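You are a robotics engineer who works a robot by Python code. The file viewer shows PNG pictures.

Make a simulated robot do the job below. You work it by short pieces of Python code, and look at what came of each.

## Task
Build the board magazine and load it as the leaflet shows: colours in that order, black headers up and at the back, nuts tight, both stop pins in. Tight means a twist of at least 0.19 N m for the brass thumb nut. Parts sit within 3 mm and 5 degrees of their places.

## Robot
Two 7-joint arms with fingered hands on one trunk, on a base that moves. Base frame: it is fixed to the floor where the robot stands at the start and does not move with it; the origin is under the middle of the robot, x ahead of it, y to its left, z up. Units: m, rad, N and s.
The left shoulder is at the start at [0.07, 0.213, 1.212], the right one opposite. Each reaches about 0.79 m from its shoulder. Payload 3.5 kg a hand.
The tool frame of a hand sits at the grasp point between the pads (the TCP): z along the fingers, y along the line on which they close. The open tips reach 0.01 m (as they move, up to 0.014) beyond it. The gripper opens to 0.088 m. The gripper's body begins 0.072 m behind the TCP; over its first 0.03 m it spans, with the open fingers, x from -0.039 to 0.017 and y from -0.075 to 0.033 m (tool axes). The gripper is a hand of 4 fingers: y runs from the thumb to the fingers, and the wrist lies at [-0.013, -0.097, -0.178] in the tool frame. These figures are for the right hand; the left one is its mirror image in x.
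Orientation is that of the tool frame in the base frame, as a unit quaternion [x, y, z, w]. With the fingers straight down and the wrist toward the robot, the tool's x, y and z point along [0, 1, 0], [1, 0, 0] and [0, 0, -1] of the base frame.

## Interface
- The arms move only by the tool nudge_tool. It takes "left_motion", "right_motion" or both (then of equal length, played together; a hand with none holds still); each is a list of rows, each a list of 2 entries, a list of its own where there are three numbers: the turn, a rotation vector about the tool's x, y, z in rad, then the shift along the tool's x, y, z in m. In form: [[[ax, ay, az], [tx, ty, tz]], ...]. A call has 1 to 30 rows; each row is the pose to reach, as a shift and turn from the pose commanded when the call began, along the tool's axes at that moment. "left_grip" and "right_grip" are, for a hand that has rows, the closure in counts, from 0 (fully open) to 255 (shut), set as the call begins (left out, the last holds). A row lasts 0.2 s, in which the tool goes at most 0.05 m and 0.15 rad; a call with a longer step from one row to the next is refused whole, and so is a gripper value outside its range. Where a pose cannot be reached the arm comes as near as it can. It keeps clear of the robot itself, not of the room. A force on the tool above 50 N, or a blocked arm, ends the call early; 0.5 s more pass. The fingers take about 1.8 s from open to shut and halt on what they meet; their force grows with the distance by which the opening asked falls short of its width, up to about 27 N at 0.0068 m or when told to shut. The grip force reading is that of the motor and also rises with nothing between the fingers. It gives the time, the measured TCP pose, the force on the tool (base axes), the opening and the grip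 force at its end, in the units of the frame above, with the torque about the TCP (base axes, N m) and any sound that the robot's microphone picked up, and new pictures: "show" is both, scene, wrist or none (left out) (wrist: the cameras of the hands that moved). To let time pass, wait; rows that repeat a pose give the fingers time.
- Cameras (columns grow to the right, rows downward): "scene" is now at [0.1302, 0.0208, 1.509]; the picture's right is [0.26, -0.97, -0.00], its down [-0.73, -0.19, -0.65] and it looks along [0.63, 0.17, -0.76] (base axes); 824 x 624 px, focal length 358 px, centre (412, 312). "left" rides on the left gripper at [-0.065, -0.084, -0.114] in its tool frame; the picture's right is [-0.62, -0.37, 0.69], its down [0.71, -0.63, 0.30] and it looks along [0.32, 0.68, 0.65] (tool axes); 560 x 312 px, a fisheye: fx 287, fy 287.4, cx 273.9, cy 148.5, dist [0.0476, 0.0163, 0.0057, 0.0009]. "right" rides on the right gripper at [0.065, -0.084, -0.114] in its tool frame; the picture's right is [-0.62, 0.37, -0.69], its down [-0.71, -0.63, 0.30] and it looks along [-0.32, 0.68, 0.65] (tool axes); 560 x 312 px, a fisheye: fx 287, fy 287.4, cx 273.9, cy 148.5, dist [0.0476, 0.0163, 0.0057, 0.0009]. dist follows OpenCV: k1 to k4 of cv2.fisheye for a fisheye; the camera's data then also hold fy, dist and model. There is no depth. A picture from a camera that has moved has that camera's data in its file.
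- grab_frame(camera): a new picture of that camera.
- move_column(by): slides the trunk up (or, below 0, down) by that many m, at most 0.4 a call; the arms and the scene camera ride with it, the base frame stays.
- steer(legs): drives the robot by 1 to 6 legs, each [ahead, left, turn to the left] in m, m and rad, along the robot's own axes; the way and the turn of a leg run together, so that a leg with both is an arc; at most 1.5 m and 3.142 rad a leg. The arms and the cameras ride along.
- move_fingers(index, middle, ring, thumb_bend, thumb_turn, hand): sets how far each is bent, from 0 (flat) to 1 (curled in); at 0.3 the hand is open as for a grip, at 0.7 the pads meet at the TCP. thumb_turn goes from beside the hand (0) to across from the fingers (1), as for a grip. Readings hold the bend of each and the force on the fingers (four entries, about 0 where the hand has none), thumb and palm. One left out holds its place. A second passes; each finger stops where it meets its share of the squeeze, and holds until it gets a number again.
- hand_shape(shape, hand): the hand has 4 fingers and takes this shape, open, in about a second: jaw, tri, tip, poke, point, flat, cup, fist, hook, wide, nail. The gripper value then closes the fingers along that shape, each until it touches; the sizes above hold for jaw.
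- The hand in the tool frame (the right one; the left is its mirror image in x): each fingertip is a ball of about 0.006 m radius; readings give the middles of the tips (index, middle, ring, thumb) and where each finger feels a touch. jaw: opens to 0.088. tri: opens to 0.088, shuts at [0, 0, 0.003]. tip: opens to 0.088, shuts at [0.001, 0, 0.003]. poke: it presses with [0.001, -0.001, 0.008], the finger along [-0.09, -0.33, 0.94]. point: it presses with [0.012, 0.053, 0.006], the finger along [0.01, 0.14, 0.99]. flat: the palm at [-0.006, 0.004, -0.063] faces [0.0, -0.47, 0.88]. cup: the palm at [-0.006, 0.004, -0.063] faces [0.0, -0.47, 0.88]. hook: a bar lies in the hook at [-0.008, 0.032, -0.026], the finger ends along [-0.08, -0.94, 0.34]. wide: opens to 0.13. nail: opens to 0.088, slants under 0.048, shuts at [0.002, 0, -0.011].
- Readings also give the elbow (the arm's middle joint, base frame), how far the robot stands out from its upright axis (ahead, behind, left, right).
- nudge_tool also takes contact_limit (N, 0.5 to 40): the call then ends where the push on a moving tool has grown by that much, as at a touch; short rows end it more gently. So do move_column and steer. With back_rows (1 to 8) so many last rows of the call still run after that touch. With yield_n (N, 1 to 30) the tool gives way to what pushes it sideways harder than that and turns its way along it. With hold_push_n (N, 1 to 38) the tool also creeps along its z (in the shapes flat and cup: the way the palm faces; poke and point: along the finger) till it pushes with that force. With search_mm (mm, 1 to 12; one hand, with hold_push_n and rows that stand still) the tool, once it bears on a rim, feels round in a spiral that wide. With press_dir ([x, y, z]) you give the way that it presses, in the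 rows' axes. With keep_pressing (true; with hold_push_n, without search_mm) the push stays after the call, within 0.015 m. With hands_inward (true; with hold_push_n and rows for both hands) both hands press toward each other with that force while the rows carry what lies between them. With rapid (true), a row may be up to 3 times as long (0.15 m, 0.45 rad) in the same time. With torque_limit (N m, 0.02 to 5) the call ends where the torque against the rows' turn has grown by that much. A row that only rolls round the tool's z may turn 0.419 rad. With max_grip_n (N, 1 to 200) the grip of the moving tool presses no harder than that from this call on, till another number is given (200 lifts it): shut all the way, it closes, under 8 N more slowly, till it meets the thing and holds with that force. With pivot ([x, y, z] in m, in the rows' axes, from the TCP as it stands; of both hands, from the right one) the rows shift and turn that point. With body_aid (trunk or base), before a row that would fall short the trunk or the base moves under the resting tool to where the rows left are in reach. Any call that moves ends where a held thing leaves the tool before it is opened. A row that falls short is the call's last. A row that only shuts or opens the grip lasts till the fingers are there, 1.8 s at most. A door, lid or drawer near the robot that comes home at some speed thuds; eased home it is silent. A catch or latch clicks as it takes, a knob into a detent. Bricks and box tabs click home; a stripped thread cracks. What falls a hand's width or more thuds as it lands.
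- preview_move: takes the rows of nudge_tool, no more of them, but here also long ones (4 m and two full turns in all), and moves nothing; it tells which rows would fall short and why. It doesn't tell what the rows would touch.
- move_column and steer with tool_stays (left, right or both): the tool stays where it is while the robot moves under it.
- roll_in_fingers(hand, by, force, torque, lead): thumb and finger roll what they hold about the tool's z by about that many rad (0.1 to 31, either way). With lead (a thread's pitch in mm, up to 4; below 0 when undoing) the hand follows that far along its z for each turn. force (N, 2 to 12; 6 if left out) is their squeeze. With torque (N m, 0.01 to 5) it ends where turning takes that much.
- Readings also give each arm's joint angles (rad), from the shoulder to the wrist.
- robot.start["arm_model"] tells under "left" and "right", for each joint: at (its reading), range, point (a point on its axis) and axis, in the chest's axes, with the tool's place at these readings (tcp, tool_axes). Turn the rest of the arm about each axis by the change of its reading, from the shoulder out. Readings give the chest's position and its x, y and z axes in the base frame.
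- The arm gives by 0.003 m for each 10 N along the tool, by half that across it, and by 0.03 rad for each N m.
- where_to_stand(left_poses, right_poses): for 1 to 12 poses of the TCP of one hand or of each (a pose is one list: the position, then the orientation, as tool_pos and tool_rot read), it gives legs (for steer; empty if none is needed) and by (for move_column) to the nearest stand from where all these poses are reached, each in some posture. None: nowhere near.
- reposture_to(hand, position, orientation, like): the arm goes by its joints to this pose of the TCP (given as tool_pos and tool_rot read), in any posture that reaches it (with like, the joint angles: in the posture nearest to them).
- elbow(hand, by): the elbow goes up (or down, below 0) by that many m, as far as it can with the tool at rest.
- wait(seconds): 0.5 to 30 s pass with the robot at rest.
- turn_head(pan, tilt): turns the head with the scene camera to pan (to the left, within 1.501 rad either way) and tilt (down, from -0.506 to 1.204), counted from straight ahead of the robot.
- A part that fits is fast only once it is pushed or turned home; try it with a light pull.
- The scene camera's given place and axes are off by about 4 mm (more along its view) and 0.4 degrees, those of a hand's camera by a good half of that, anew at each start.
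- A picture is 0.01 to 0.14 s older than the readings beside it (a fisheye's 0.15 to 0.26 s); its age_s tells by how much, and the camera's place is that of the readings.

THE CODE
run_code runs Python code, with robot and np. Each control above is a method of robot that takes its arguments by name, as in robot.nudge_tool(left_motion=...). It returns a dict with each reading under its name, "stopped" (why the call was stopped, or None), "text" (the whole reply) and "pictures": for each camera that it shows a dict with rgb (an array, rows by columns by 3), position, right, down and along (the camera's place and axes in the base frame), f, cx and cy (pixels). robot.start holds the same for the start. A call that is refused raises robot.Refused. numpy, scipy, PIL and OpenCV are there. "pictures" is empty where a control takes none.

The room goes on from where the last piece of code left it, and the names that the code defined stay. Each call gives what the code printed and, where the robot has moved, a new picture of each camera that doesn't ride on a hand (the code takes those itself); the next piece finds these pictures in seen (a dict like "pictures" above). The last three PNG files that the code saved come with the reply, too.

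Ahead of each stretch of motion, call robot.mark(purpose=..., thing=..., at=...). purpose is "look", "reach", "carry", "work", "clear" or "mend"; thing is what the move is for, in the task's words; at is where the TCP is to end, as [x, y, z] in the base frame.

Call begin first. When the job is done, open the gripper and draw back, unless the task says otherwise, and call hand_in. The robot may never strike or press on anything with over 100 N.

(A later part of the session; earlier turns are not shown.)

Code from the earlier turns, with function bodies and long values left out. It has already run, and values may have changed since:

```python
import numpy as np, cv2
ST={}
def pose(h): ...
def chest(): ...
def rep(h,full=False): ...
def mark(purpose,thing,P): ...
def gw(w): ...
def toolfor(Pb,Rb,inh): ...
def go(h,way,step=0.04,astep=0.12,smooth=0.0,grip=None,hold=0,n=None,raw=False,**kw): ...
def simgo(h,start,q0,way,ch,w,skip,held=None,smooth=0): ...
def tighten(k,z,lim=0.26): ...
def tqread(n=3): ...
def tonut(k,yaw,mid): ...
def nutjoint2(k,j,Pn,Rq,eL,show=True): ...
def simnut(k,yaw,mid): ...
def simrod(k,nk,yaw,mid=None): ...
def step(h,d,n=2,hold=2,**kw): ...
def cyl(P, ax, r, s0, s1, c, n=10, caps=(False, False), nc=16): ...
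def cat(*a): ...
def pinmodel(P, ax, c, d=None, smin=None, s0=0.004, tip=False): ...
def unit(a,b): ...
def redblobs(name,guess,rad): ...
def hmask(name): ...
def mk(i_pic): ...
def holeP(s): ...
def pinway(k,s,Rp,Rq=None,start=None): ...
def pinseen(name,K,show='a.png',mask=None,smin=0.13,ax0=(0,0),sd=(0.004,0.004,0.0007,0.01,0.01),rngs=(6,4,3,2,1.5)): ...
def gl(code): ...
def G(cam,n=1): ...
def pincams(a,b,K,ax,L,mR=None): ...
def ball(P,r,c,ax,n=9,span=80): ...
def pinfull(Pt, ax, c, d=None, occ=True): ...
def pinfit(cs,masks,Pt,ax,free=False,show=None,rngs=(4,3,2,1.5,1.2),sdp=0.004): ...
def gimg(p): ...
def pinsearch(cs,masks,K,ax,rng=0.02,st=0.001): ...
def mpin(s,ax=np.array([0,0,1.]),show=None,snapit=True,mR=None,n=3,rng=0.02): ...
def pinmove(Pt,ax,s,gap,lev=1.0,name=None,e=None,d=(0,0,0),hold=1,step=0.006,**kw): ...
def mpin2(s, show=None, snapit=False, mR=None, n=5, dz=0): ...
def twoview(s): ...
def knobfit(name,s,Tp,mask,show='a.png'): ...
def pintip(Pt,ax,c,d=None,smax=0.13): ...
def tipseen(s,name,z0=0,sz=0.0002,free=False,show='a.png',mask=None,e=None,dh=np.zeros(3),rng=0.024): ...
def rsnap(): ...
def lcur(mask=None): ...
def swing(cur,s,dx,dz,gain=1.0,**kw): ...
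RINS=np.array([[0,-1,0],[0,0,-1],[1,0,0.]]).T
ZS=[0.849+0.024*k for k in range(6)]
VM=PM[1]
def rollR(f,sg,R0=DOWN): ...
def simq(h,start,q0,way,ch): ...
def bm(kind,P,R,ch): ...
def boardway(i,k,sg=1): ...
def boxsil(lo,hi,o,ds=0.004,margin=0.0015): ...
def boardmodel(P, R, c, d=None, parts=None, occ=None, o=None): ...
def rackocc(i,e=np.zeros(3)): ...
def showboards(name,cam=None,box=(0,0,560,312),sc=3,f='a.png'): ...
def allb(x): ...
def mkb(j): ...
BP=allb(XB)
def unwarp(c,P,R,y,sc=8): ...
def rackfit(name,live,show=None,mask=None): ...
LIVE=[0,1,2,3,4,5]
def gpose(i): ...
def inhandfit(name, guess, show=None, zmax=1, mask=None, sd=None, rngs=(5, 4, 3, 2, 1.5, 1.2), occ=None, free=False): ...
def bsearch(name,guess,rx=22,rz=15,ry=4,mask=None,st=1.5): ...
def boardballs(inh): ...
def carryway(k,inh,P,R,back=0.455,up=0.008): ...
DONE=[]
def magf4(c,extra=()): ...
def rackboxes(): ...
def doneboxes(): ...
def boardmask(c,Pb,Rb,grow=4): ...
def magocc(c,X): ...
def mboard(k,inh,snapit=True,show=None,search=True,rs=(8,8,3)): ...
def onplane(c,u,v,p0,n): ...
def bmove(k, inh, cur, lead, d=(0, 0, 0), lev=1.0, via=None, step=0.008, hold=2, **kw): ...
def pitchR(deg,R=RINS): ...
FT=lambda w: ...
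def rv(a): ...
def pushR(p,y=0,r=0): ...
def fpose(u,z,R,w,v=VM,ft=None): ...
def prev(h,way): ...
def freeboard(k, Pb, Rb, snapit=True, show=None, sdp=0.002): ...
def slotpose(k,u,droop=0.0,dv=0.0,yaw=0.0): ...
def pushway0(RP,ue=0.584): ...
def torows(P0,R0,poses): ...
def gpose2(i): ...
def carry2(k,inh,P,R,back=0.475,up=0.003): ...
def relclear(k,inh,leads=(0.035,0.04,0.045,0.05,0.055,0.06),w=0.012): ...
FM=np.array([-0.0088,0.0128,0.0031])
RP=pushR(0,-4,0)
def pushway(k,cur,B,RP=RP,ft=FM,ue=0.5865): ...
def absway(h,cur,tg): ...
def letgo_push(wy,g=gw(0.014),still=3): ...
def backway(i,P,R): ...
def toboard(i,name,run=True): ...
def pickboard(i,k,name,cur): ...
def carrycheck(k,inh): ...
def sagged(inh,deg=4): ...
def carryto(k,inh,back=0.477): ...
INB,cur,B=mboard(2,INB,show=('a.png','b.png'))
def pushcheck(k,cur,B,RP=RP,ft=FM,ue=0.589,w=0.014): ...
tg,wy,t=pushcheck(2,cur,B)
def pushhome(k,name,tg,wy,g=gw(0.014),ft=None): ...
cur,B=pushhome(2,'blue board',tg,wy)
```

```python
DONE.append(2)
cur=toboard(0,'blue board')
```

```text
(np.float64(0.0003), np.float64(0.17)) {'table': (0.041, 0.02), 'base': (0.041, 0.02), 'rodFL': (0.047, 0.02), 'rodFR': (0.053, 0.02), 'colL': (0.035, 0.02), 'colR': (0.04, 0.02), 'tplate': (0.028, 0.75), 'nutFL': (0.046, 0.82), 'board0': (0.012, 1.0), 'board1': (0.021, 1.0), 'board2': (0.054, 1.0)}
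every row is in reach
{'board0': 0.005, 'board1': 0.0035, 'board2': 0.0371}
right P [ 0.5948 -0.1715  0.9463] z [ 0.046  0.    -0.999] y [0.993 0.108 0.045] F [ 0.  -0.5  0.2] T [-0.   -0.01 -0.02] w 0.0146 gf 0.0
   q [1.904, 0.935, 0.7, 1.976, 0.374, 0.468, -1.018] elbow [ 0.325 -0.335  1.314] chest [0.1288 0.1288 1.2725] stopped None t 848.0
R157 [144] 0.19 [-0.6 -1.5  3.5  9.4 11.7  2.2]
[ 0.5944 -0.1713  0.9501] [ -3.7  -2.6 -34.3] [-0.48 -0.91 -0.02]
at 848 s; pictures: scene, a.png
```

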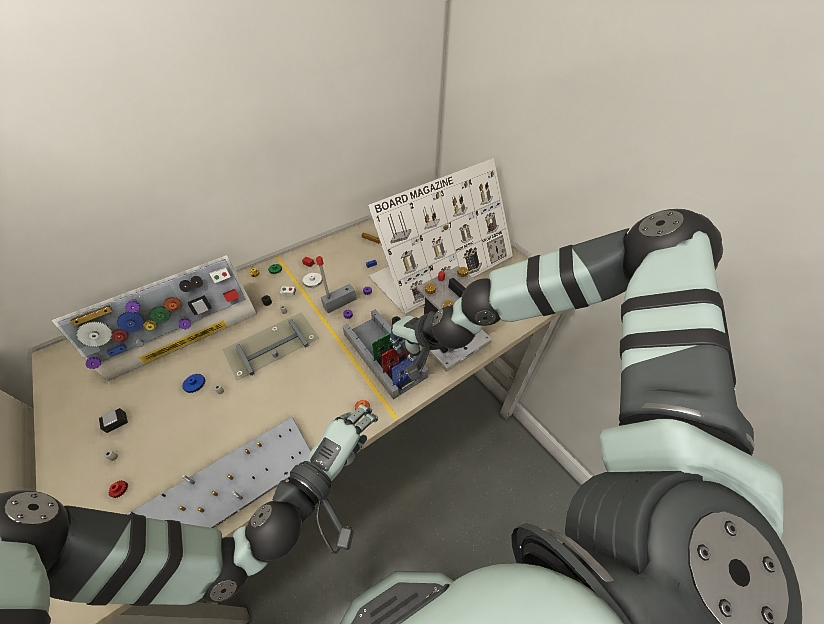

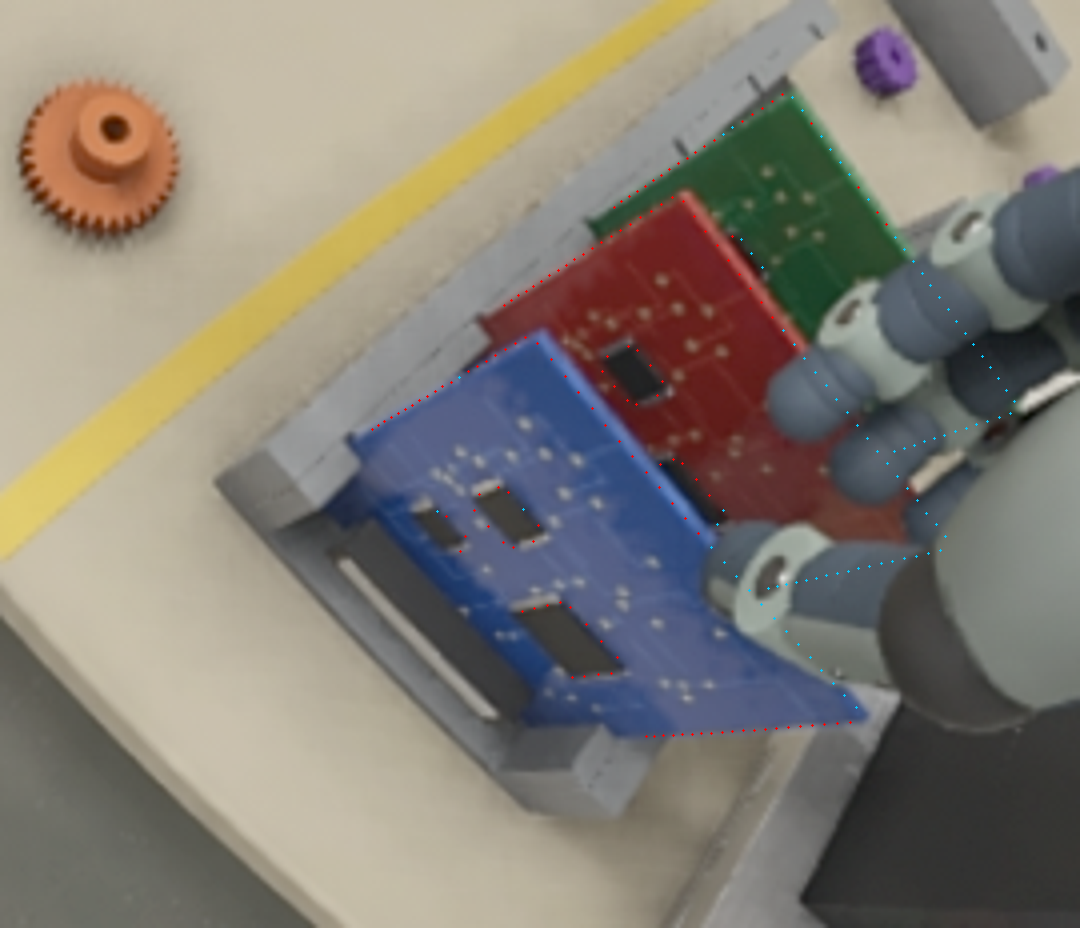

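```python
INB=pickboard(0,3,'blue board',cur)
if INB is not None: way,s,t=carrycheck(3,INB)
```

```text
right P [ 0.5894 -0.1763  0.9137] z [ 0.06  -0.009 -0.998] y [0.993 0.106 0.059] F [-0.4 -0.6  0.8] T [ 0.01 -0.03 -0.01] w 0.0146 gf 0.0
   q [1.787, 0.942, 0.698, 1.936, 0.257, 0.511, -1.11] elbow [ 0.327 -0.34   1.291] chest [0.1284 0.1285 1.2725] stopped None t 850.1
right P [ 0.5907 -0.1771  0.9142] z [ 0.059 -0.007 -0.998] y [0.993 0.107 0.058] F [ 1.9 -0.9  0.1] T [ 0.04 -0.    0.03] w 0.0 gf 19.9
   q [1.787, 0.941, 0.698, 1.932, 0.255, 0.508, -1.11] elbow [ 0.325 -0.34   1.29 ] chest [0.1291 0.1284 1.2725] stopped None t 851.8
[11.9, 5.2, 3.8, 0.0, 18.7, 0.0] [[0.0066, 0.0028, 0.0043], [-0.0082, 0.0025, 0.0031], [-0.0233, 0.0007, 0.0016], [0.0007, -0.0058, 0.0008]]
right P [ 0.591  -0.1789  0.9646] z [ 0.061 -0.005 -0.998] y [0.99  0.126 0.059] F [-0.6  0.7 -0.2] T [-0.01  0.   -0.01] w 0.0 gf 20.3
   q [1.96, 0.995, 0.705, 2.021, 0.41, 0.454, -1.051] elbow [ 0.307 -0.348  1.324] chest [0.1284 0.1287 1.2725] stopped None t 854.2
coarse (np.float64(2.0), np.float64(0.0), np.float64(4.5))
R158 [141] 0.21 in tool [  1.9  -0.9 -13.5] [ 6.13 -1.28 14.04] sd [0.1 0.2 0.2 1.9 1.4 3.2]
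(array([2.5237, 2.4462, 0.4042, 2.0349, 0.4852, 0.5558, 0.643 ]), np.float64(0.0002), np.float64(0.12)) {'rack': (0.047, 0.02), 'board1': (0.035, 0.02), 'tplate': (0.017, 0.77), 'colL': (0.024, 1.0), 'nutFL': (0.048, 0.77), 'rodFL': (0.033, 1.0), 'colR': (0.024, 1.0), 'rodFR': (0.033, 1.0), 'nutFR': (0.064, 0.95)}
every row is in reach
at 854 s; pictures: scene, a.png
```

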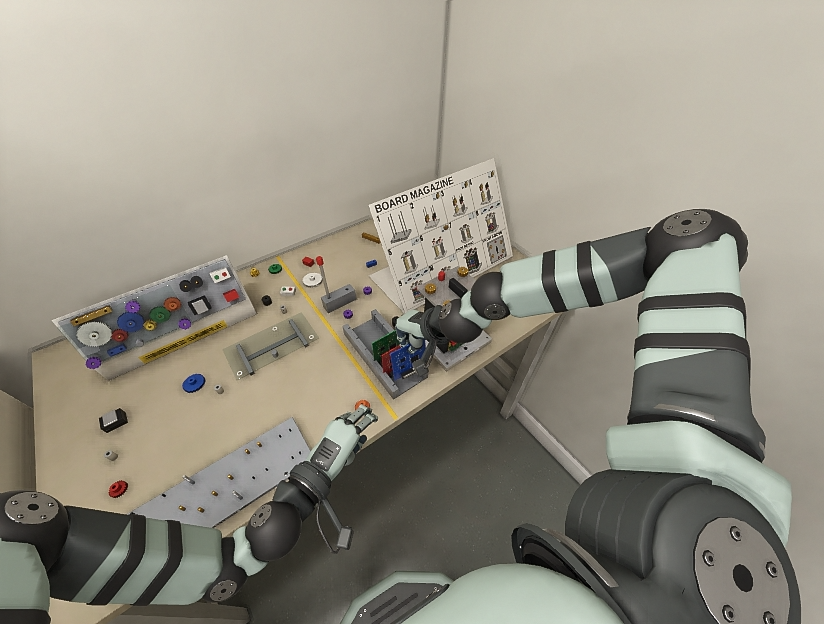

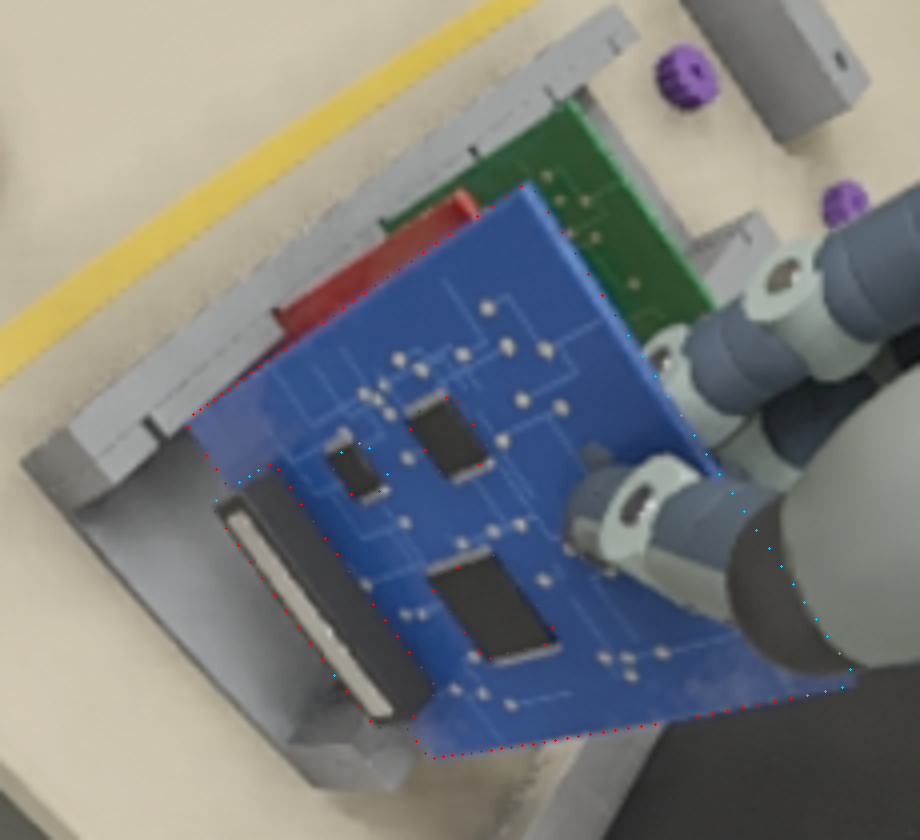

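```python
_carry2=carry2
def carry2(k,inh,P,R,back=0.475,up=0.003):
    way=_carry2(k,inh,P,R,back,up)
    if not any(BP[j][0][0]<P[0] for j in LIVE):
        way=[(np.array([P[0]-0.035,-0.182,1.0]),way[1][1]),(np.array([0.49,-0.245,1.0]),way[2][1])]+way[3:]
    return way
P,R=pose('right'); ih=sagged(INB,2); way=carry2(3,ih,P,R,0.477,0.001); print(prev('right',way+[toolfor(np.array([0.555,VM,ZS[3]]),RINS,ih),fpose(0.55,ZS[3],RP,0,VM,FM),fpose(0.589,ZS[3],RP,0,VM,FM)]))
def carryto(k,inh,back=0.477,sag=2):
    P,R=pose('right'); ih=sagged(inh,sag); way=carry2(k,ih,P,R,back=back,up=0.001)
    s=simgo('right',(P,R),ST['right_joint angles'],way,chest(),0.0,[],held=np.vstack([boardballs(inh),boardballs(sagged(inh,9))]),smooth=0.7); print(s[:3],{o:v[:2] for o,v in s[3].items()}); t=prev('right',way); print(t)
    assert t.startswith('every') and min(v[0] for v in s[3].values())>0.013
    r=go('right',way,step=0.028,astep=0.115,smooth=0.7,hold=2,raw=True); rep('right')
    return mboard(k,ih,show=('a.png','b.png'),rs=(11,8,3))
INB,cur,B=carryto(3,INB)
```

```text
every row is in reach
(array([2.4513, 2.3068, 0.2922, 2.0224, 0.2746, 0.497 , 0.6946]), np.float64(0.0003), np.float64(0.26)) {'table': (0.069, 0.03), 'rack': (0.042, 0.03), 'board1': (0.035, 0.03), 'tplate': (0.018, 0.74), 'nutFL': (0.049, 0.72), 'rodFL': (0.031, 1.0), 'colL': (0.023, 1.0), 'colR': (0.023, 1.0), 'rodFR': (0.031, 1.0), 'nutFR': (0.062, 0.97), 'thandle': (0.07, 0.95)}
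every row is in reach
right P [ 0.4892 -0.3427  0.9207] z [ 0.997 -0.035 -0.062] y [-0.069 -0.246 -0.967] F [ 0.4 -0.  -1. ] T [ 0.01 -0.01 -0.01] w 0.0 gf 19.4
   q [2.449, 2.323, 0.307, 2.032, 0.281, 0.497, 0.679] elbow [ 0.033 -0.296  1.103] chest [0.1261 0.129  1.2712] stopped None t 860.2
coarse (np.float64(1.0), np.float64(1.0), np.float64(-5.0))
R159 [138] 0.16 in tool [  0.7  -1.4 -13.3] [ 5.   -0.09  8.81] sd [0.1 0.2 0.2 1.7 1.2 2.8]
L159 n [319] med 0.272 [ 0.3 -3.   3.4  7.5 11.   4.2]
R159 n [222] med 0.293 [ 2.5 -2.   0.1  2.2  2.5 -2.9]
n [328, 225, 127, 142] med 0.23 shift [ 0.8  0.2 -0. ] | lead L [-20.9  37.    0.1] R [-22.4 -42.6   7.6] mid [-21.65  -2.83   3.81] roll,pitch dn,yaw [-5.37 -0.6  -1.1 ] in tool [ 4.5 -0.3  8.6]
at 860 s; pictures: scene, a.png, b.png
```

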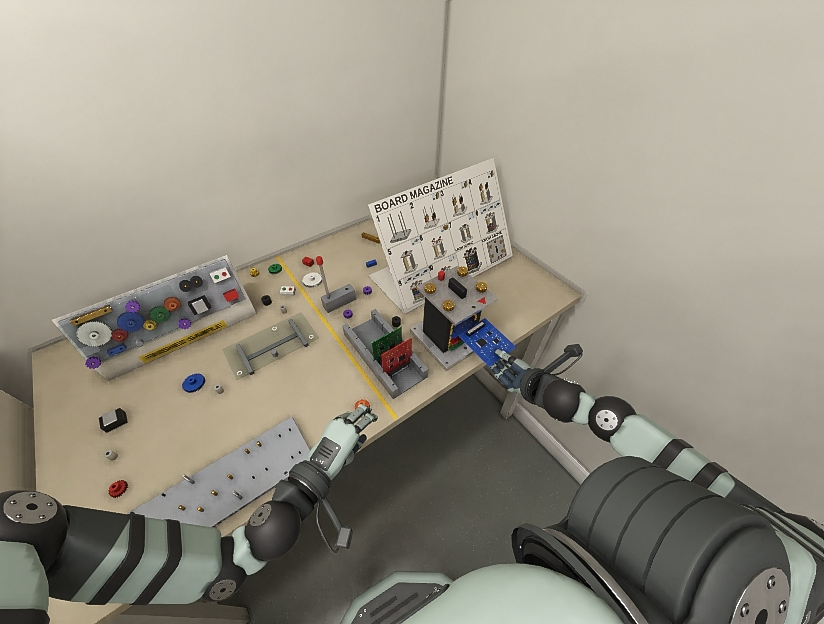

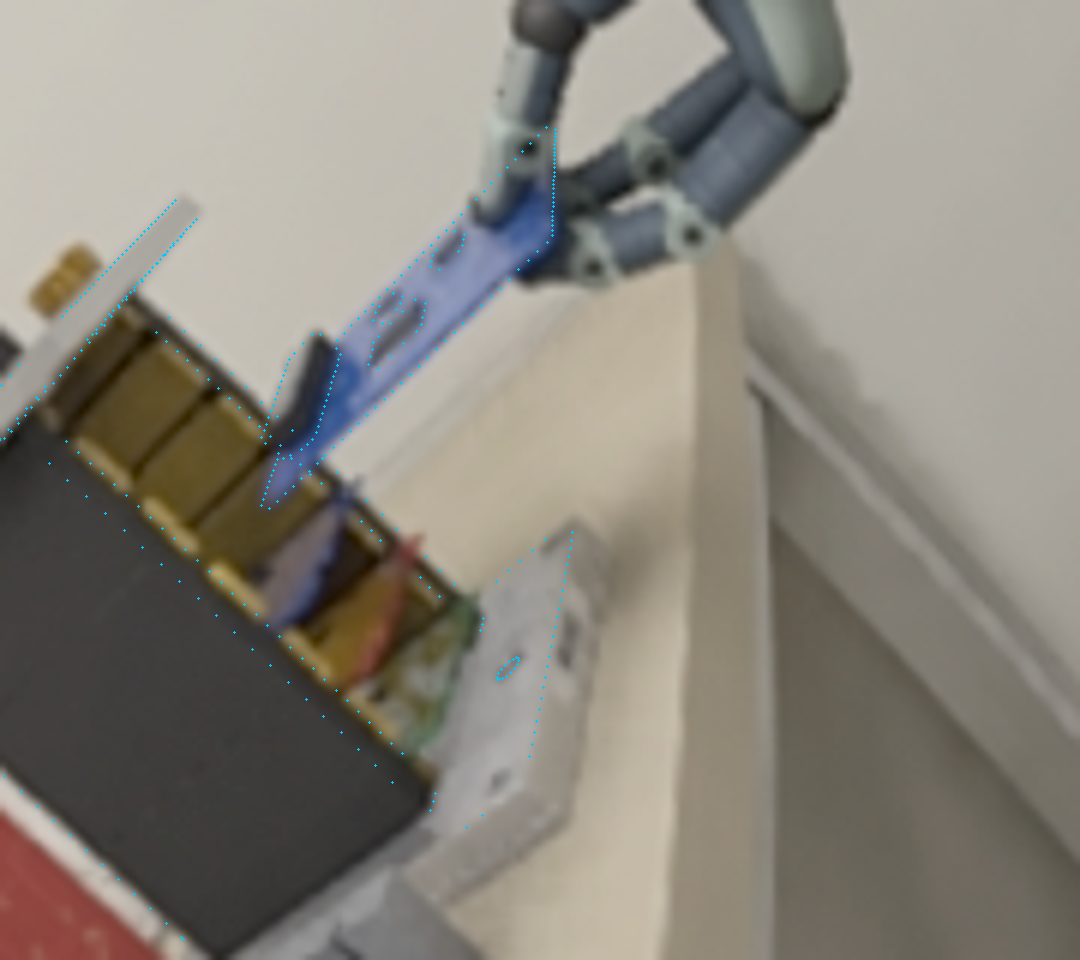

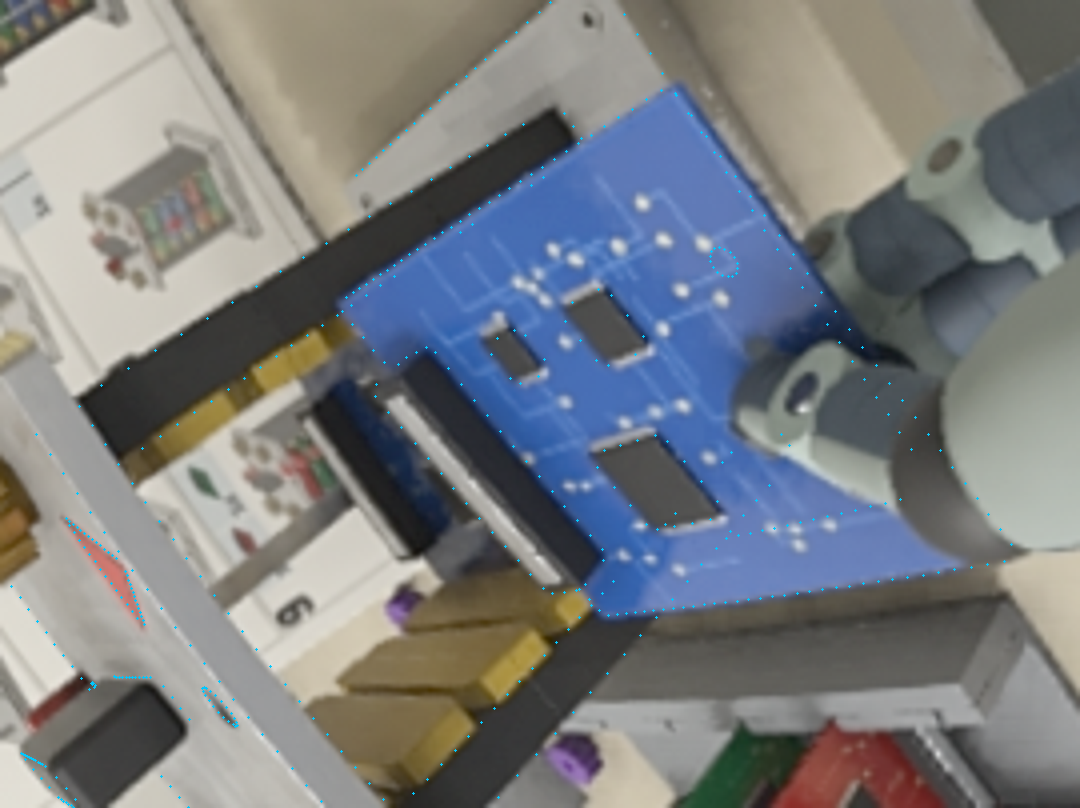

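```python
r=bmove(3,INB,cur,-0.007,via=-0.012,step=0.007)
INB,cur,B=mboard(3,INB,show=('a.png','b.png'))
relclear(3,INB,leads=(0.045,0.05,0.055),w=0.014)
```

```text
hand shift [14.6  1.5 -2.8]
right P [ 0.5033 -0.3427  0.9148] z [ 0.997 -0.012 -0.08 ] y [-0.08  -0.154 -0.985] F [-0.2  0.3 -0.6] T [ 0.01  0.02 -0.02] w 0.0 gf 20.4
   q [2.513, 2.272, 0.295, 1.974, 0.394, 0.436, 0.822] elbow [ 0.055 -0.31   1.106] chest [0.1265 0.1289 1.2712] stopped None t 861.5
coarse (np.float64(-0.5), np.float64(-1.0), np.float64(-0.5))
R160 [145] 0.19 in tool [  1.2  -1.8 -12.6] [ 4.31 -1.06  8.46] sd [0.1 0.2 0.2 1.5 1.4 2.9]
L160 n [327] med 0.282 [-0.  -2.9  3.3  7.3 10.1  4. ]
R160 n [209] med 0.25 [ 1.7 -2.4  0.2  3.2  0.5  0.3]
n [341, 212, 141, 143] med 0.22 shift [ 0.1  0.1 -0. ] | lead L [-9.5 40.4 -2.9] R [ -8.7 -39.6  -2.7] mid [-9.12  0.35 -2.75] roll,pitch dn,yaw [-0.14  0.31  0.58] in tool [ 4.4 -1.   8.4]
0.045 [ 0.5579 -0.3442  0.9182] {'table': 0.051, 'base': 0.0509, 'tplate': 0.0426, 'colL': 0.036, 'colR': 0.0434} every row is in reach
0.05 [ 0.5629 -0.3442  0.9182] {'table': 0.0505, 'base': 0.0483, 'tplate': 0.0407, 'colL': 0.0313, 'colR': 0.0394} every row is in reach
0.055 [ 0.5679 -0.3442  0.9182] {'table': 0.0505, 'base': 0.0457, 'tplate': 0.0385, 'colL': 0.0267, 'colR': 0.0356} every row is in reach
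at 862 s; pictures: scene, a.png, b.png
```

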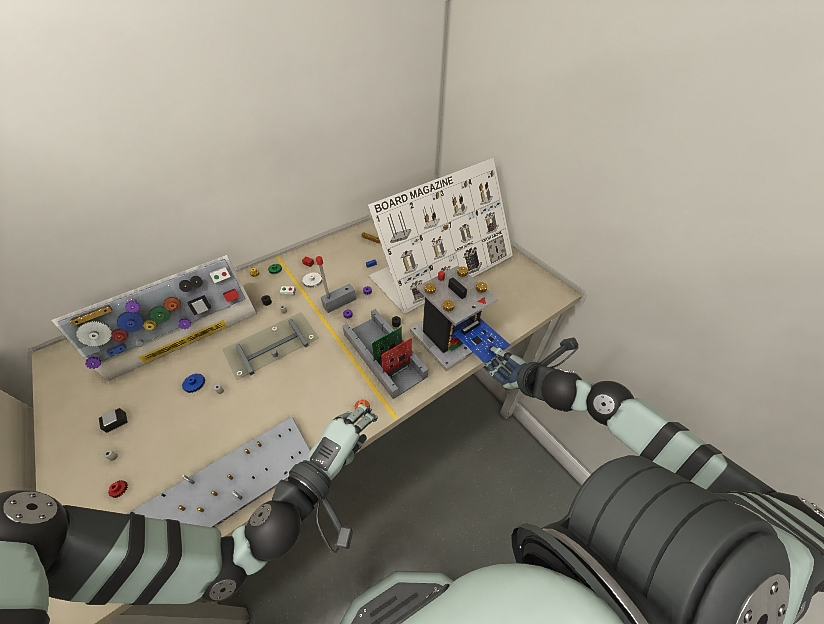

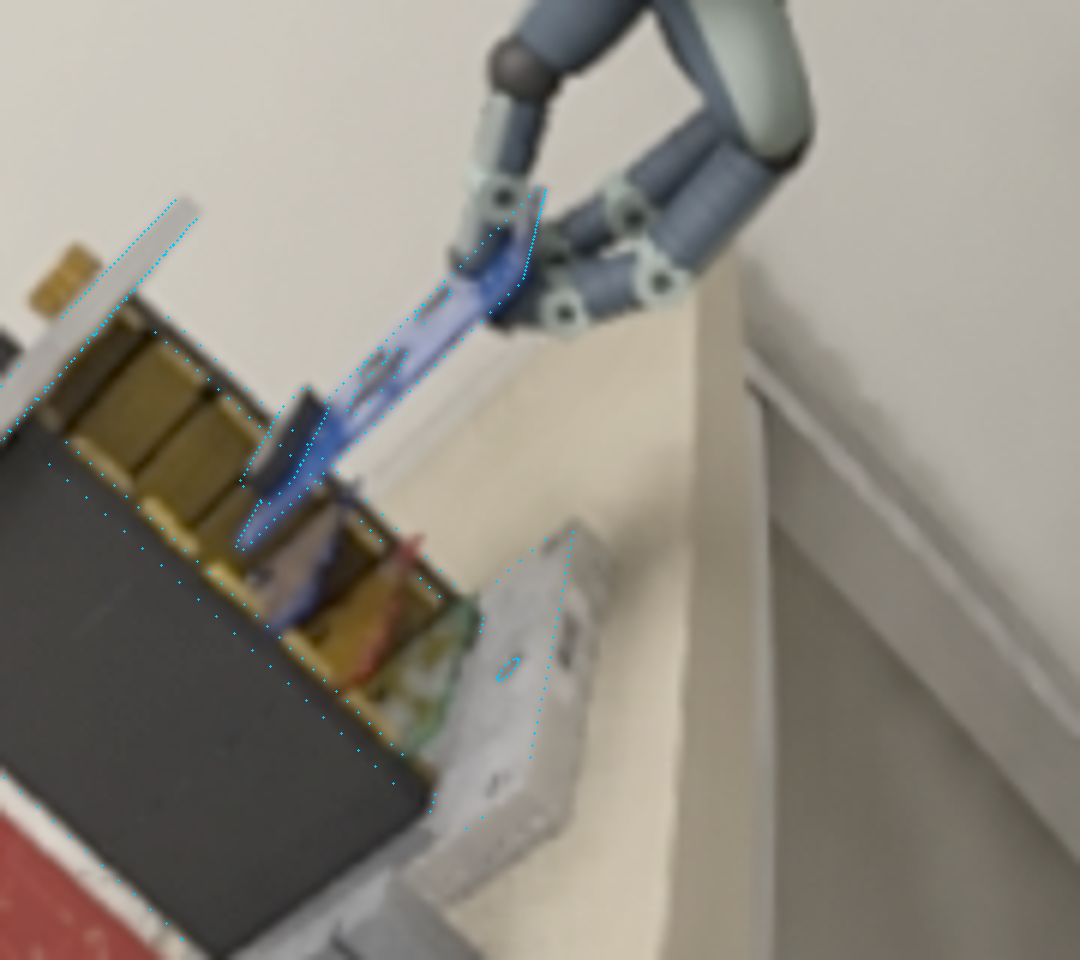

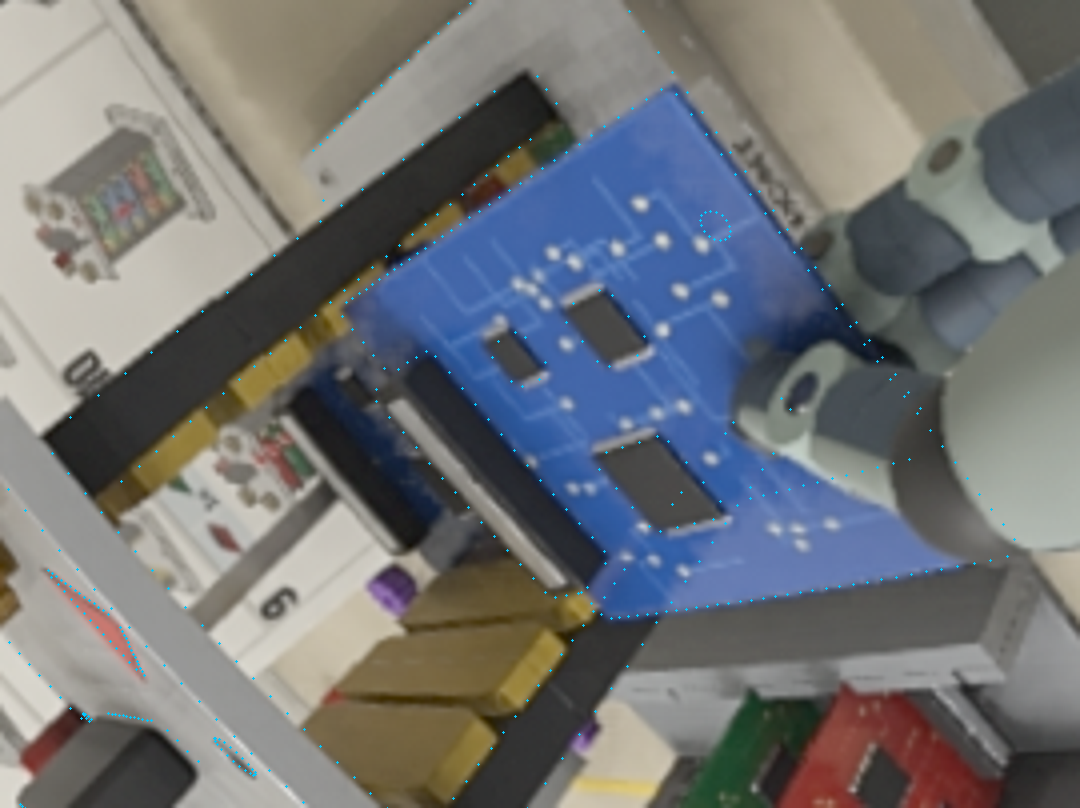

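```python
r=bmove(3,INB,cur,0.048,d=(0,0,0.0003),via=-0.004,step=0.0045,contact_limit=3)
INB,cur,B=mboard(3,INB,show=('a.png','b.png')); print(cur[0])
def pushcheck(k,cur,B,RP=RP,ft=FM,ue=0.589,w=0.014,dz=0.0005):
    tg=pushway(k,cur,B,RP,ft,ue); tg=[(t[0]+[0,0,dz],t[1]) for t in tg]; wy=absway('right',cur,tg); t=prev('right',wy); print(t)
    s=simgo('right',cur,ST['right_joint angles'],tg,chest(),w,[]); print(s[:3],{o:v[:2] for o,v in s[3].items()}); return tg,wy,t
tg,wy,t=pushcheck(3,cur,B)
```

```text
hand shift [57.1  0.5  2.6]
right P [ 0.5615 -0.341   0.9194] z [ 0.997 -0.02  -0.069] y [-0.071 -0.15  -0.986] F [ 0.7 -0.8 -0.6] T [ 0.02  0.02 -0.01] w 0.0 gf 20.4
   q [2.81, 2.25, 0.106, 1.859, 0.44, 0.501, 0.859] elbow [ 0.105 -0.314  1.088] chest [0.1261 0.1282 1.2703] stopped None t 864.7
coarse (np.float64(-2.0), np.float64(1.0), np.float64(1.0))
R161 [109] 0.18 in tool [  0.7  -2.2 -12. ] [ 2.35 -0.88  9.02] sd [0.1 0.3 0.4 2.  2.8 4.8]
L161 n [313] med 0.269 [-0.2 -2.7  3.2  6.5  9.7  4.3]
R161 n [197] med 0.281 [ 0.7 -3.1 -0.1  3.   3.8 -0.9]
n [320, 203, 56, 109] med 0.24 shift [ 0.1  0.  -0.1] | lead L [49.4 40.4 -0.4] R [ 49.2 -39.6  -1.3] mid [49.28  0.44 -0.88] roll,pitch dn,yaw [ 0.66  1.88 -0.13] in tool [ 2.4 -0.9  8.9]
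[ 0.5616 -0.344   0.9203]
every row is in reach
(array([2.9171, 2.2194, 0.0558, 1.7681, 0.4512, 0.3931, 1.0242]), np.float64(0.0002), np.float64(0.05)) {'table': (0.057, 0.2), 'base': (0.053, 1.0), 'rodFL': (0.03, 1.0), 'rodFR': (0.032, 1.0), 'colL': (0.017, 1.0), 'colR': (0.018, 1.0), 'tplate': (0.019, 1.0), 'nutFR': (0.047, 1.0), 'thandle': (0.043, 1.0), 'nutFL': (0.058, 1.0)}
at 865 s; pictures: scene, a.png, b.png
```

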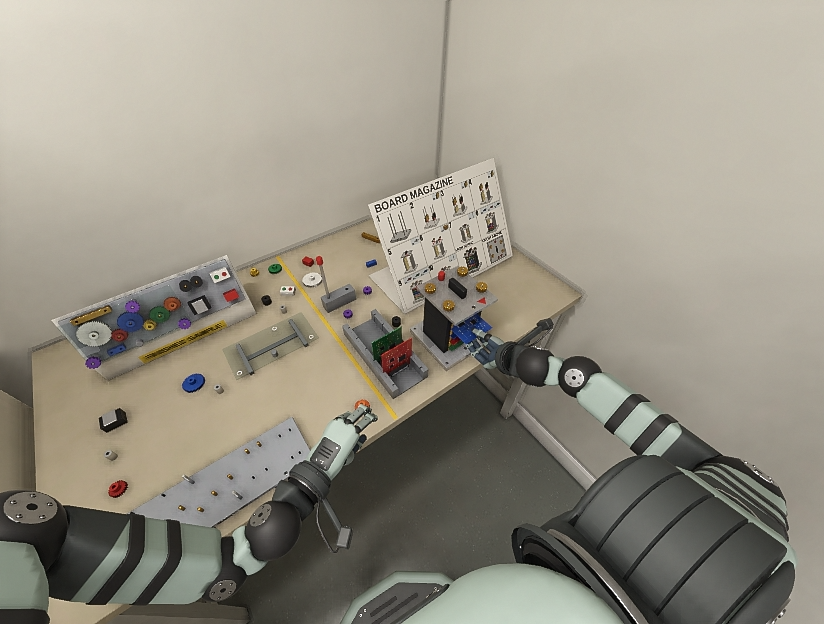

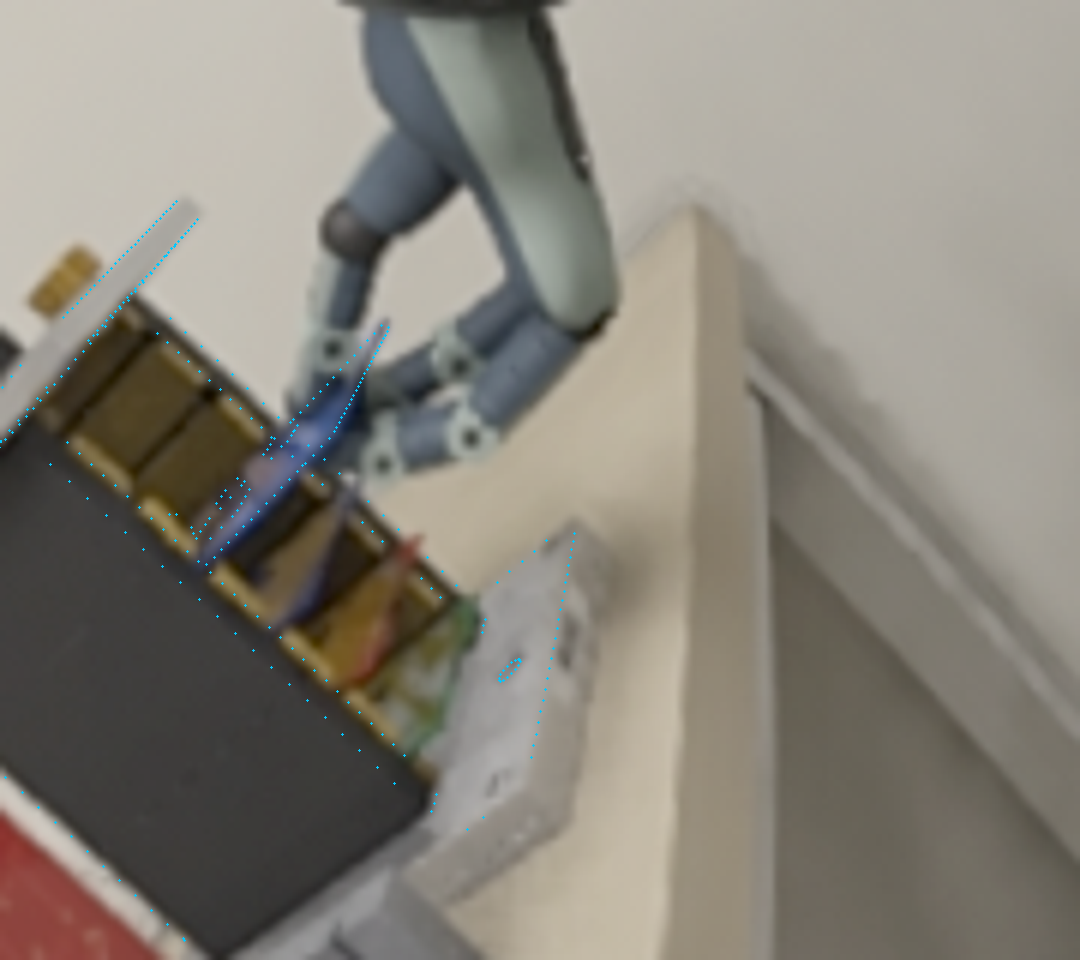

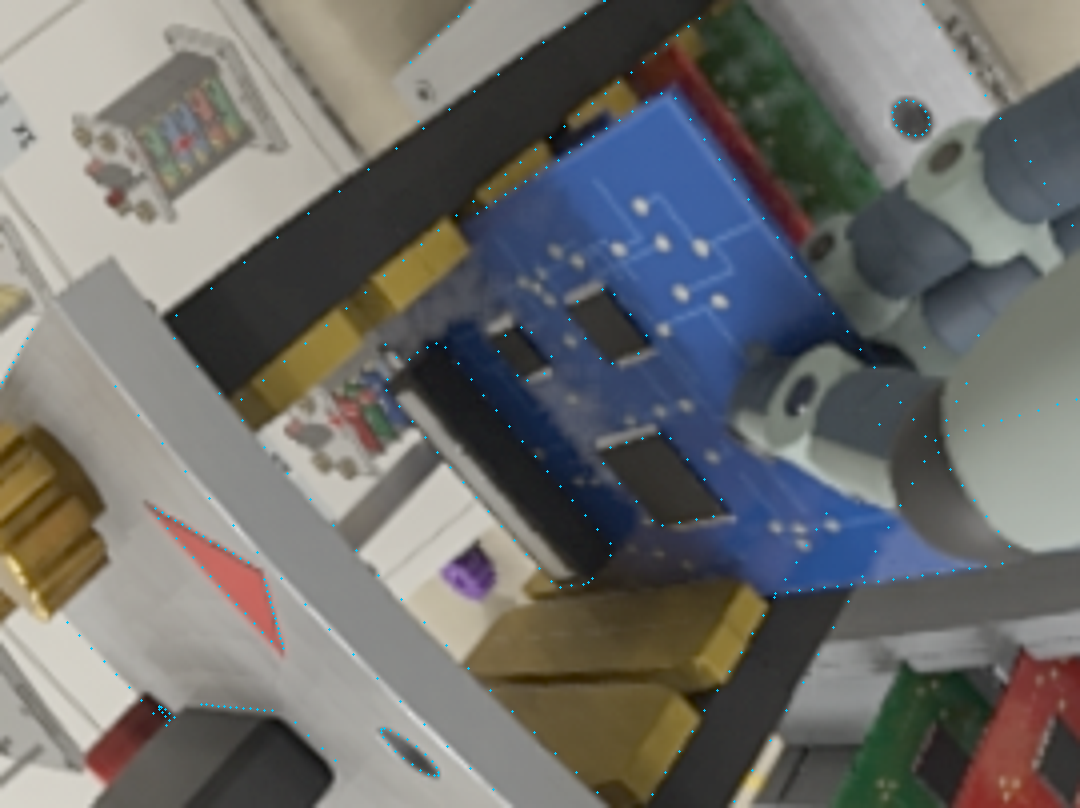

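```python
tg,wy,t=pushcheck(3,cur,B,dz=0.0)
cur,B=pushhome(3,'blue board',tg,wy)
```

```text
every row is in reach
(array([2.9171, 2.2135, 0.0481, 1.7673, 0.444 , 0.3908, 1.028 ]), np.float64(0.0002), np.float64(0.05)) {'table': (0.056, 0.2), 'base': (0.053, 1.0), 'rodFL': (0.03, 1.0), 'rodFR': (0.032, 1.0), 'colL': (0.017, 1.0), 'colR': (0.018, 1.0), 'tplate': (0.019, 1.0), 'nutFR': (0.047, 1.0), 'thandle': (0.043, 1.0), 'nutFL': (0.058, 1.0)}
21
right P [ 0.5811 -0.3504  0.9323] z [ 0.998 -0.069 -0.004] y [-0.005 -0.008 -1.   ] F [-0.3  0.6 -0.3] T [-0.01  0.    0.01] w 0.0142 gf 0.1
   q [2.883, 2.264, 0.113, 1.787, 0.476, 0.408, 0.979] elbow [ 0.12  -0.315  1.084] chest [0.1263 0.1284 1.2705] stopped stopped in row 22 (right hand): the force on the tool changed by as much as was asked; the commanded pose now lies on the row's line, as far along as the tool got t 870.6
[0.1, 0.8, 0.1, 0.1, 0.1, 0.0]
0.5907800121518882
L162 n [303] med 0.27 [-0.9 -3.1  3.3  6.2  9.8  3.8]
R162 n [268] med 0.262 [ 3.  -1.2  2.9 -4.2 21.3 -4.1]
n [308, 277, 19, 63] med 0.24 trailing edge [ 0.5891 -0.3436  0.9214] dv,dz [1.2 0.4] roll,pitch dn,yaw [-0.3   1.38 -1.8 ] hand [ 0.5818 -0.3533  0.9309]
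L162 n [303] med 0.27 [-0.9 -3.1  3.3  6.2  9.8  3.8]
R162 n [269] med 0.265 [ 3.  -1.5  2.9 -3.7 21.4 -2.9]
n [309, 280, 19, 63] med 0.24 trailing edge [ 0.5891 -0.3436  0.9215] dv,dz [1.2 0.5] roll,pitch dn,yaw [-0.37  1.4  -1.88] hand [ 0.5818 -0.3533  0.9309]
[array([ 0.5845, -0.3581,  0.9179]), array([ 0.5842, -0.3445,  0.9189]), array([ 0.5829, -0.3312,  0.9177]), array([ 0.5847, -0.3532,  0.9449])]
at 871 s; pictures: scene, a.png, b.png
```

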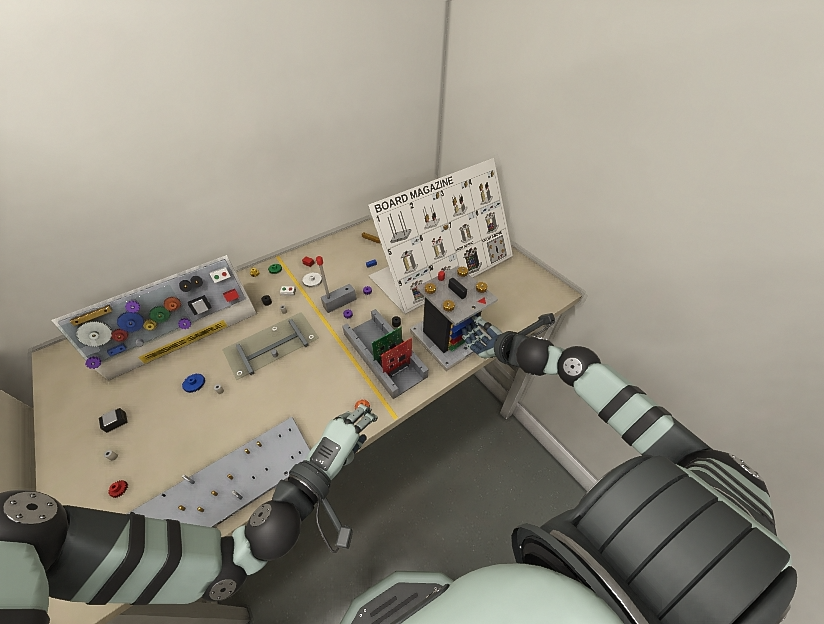

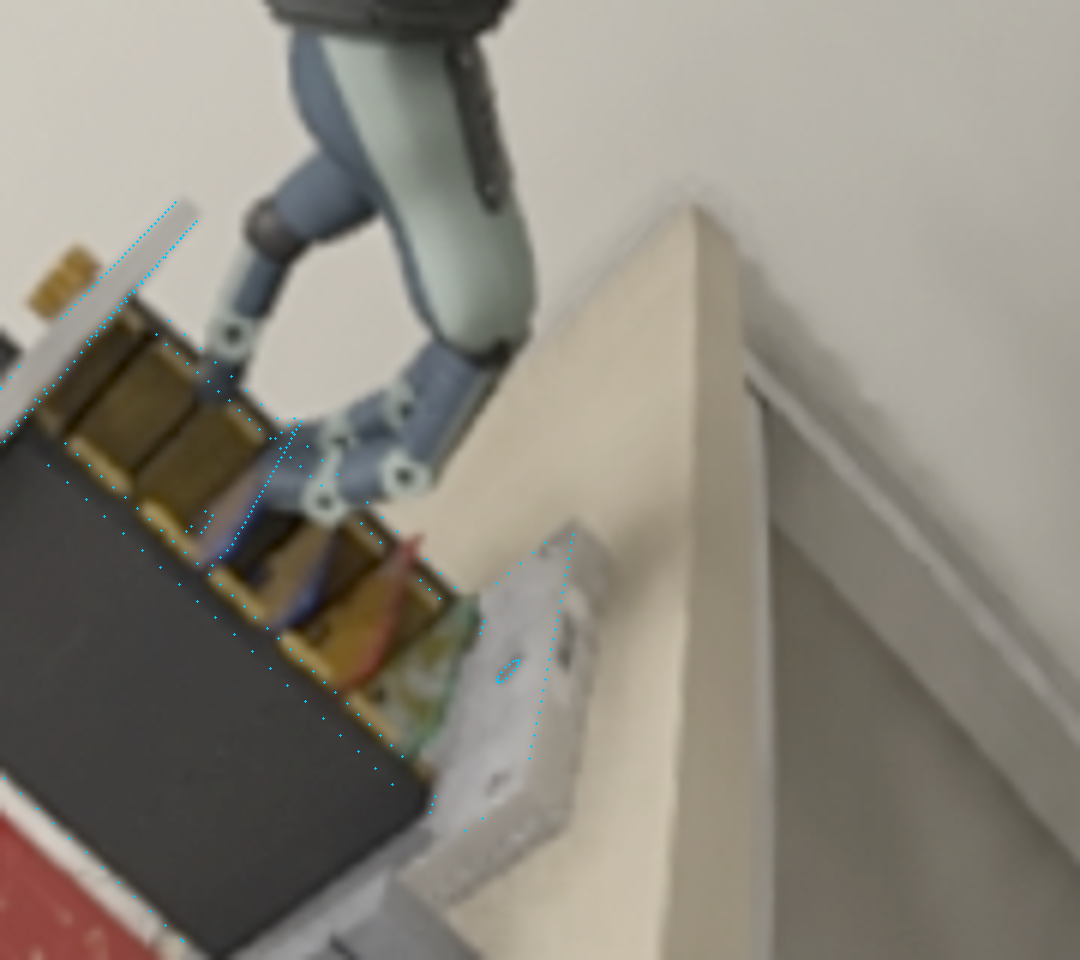

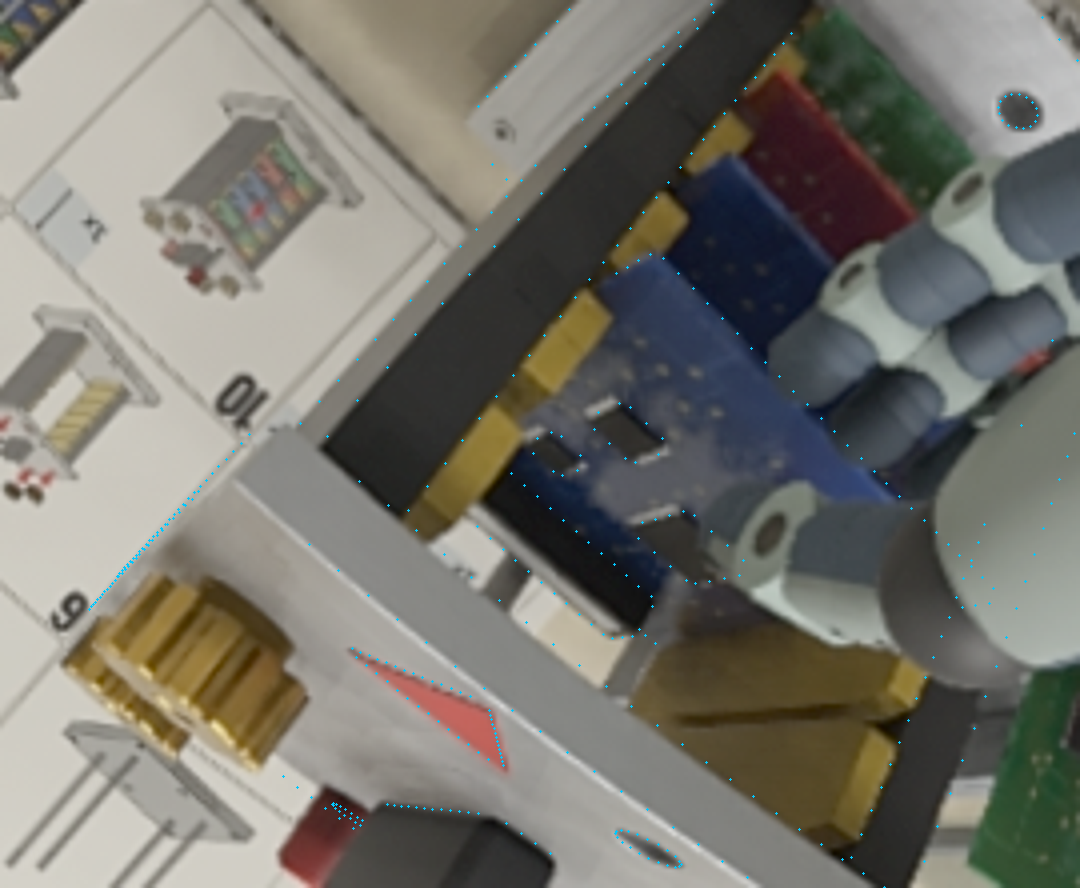

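```python
DONE.append(3)
cur=toboard(2,'green board')
```

```text
(np.float64(0.0002), np.float64(0.18)) {'table': (0.065, 0.02), 'base': (0.06, 0.02), 'rodFL': (0.046, 0.02), 'rodFR': (0.05, 0.02), 'colL': (0.033, 0.02), 'colR': (0.037, 0.02), 'tplate': (0.027, 0.68), 'thandle': (0.06, 0.02), 'nutFR': (0.061, 0.02), 'nutFL': (0.039, 0.72), 'board1': (0.025, 1.0), 'board2': (0.012, 1.0)}
every row is in reach
{'board1': 0.0124, 'board2': 0.005}
right P [ 0.6685 -0.1722  0.946 ] z [ 0.046  0.003 -0.999] y [0.994 0.101 0.046] F [ 1.1 -0.6  0.2] T [-0.03  0.04 -0.01] w 0.0138 gf 0.0
   q [1.862, 0.721, 0.696, 1.672, 0.333, 0.288, -0.932] elbow [ 0.374 -0.297  1.318] chest [0.1275 0.1286 1.2712] stopped None t 877.6
R163 [149] 0.17 [ 0.3  2.2  0.2 -2.  -0.7  2.1]
[ 0.6691 -0.1708  0.9473] [  1.4  -2.7 -31.5] [-0.05  0.11 -0.01]
at 878 s; pictures: scene, a.png
```

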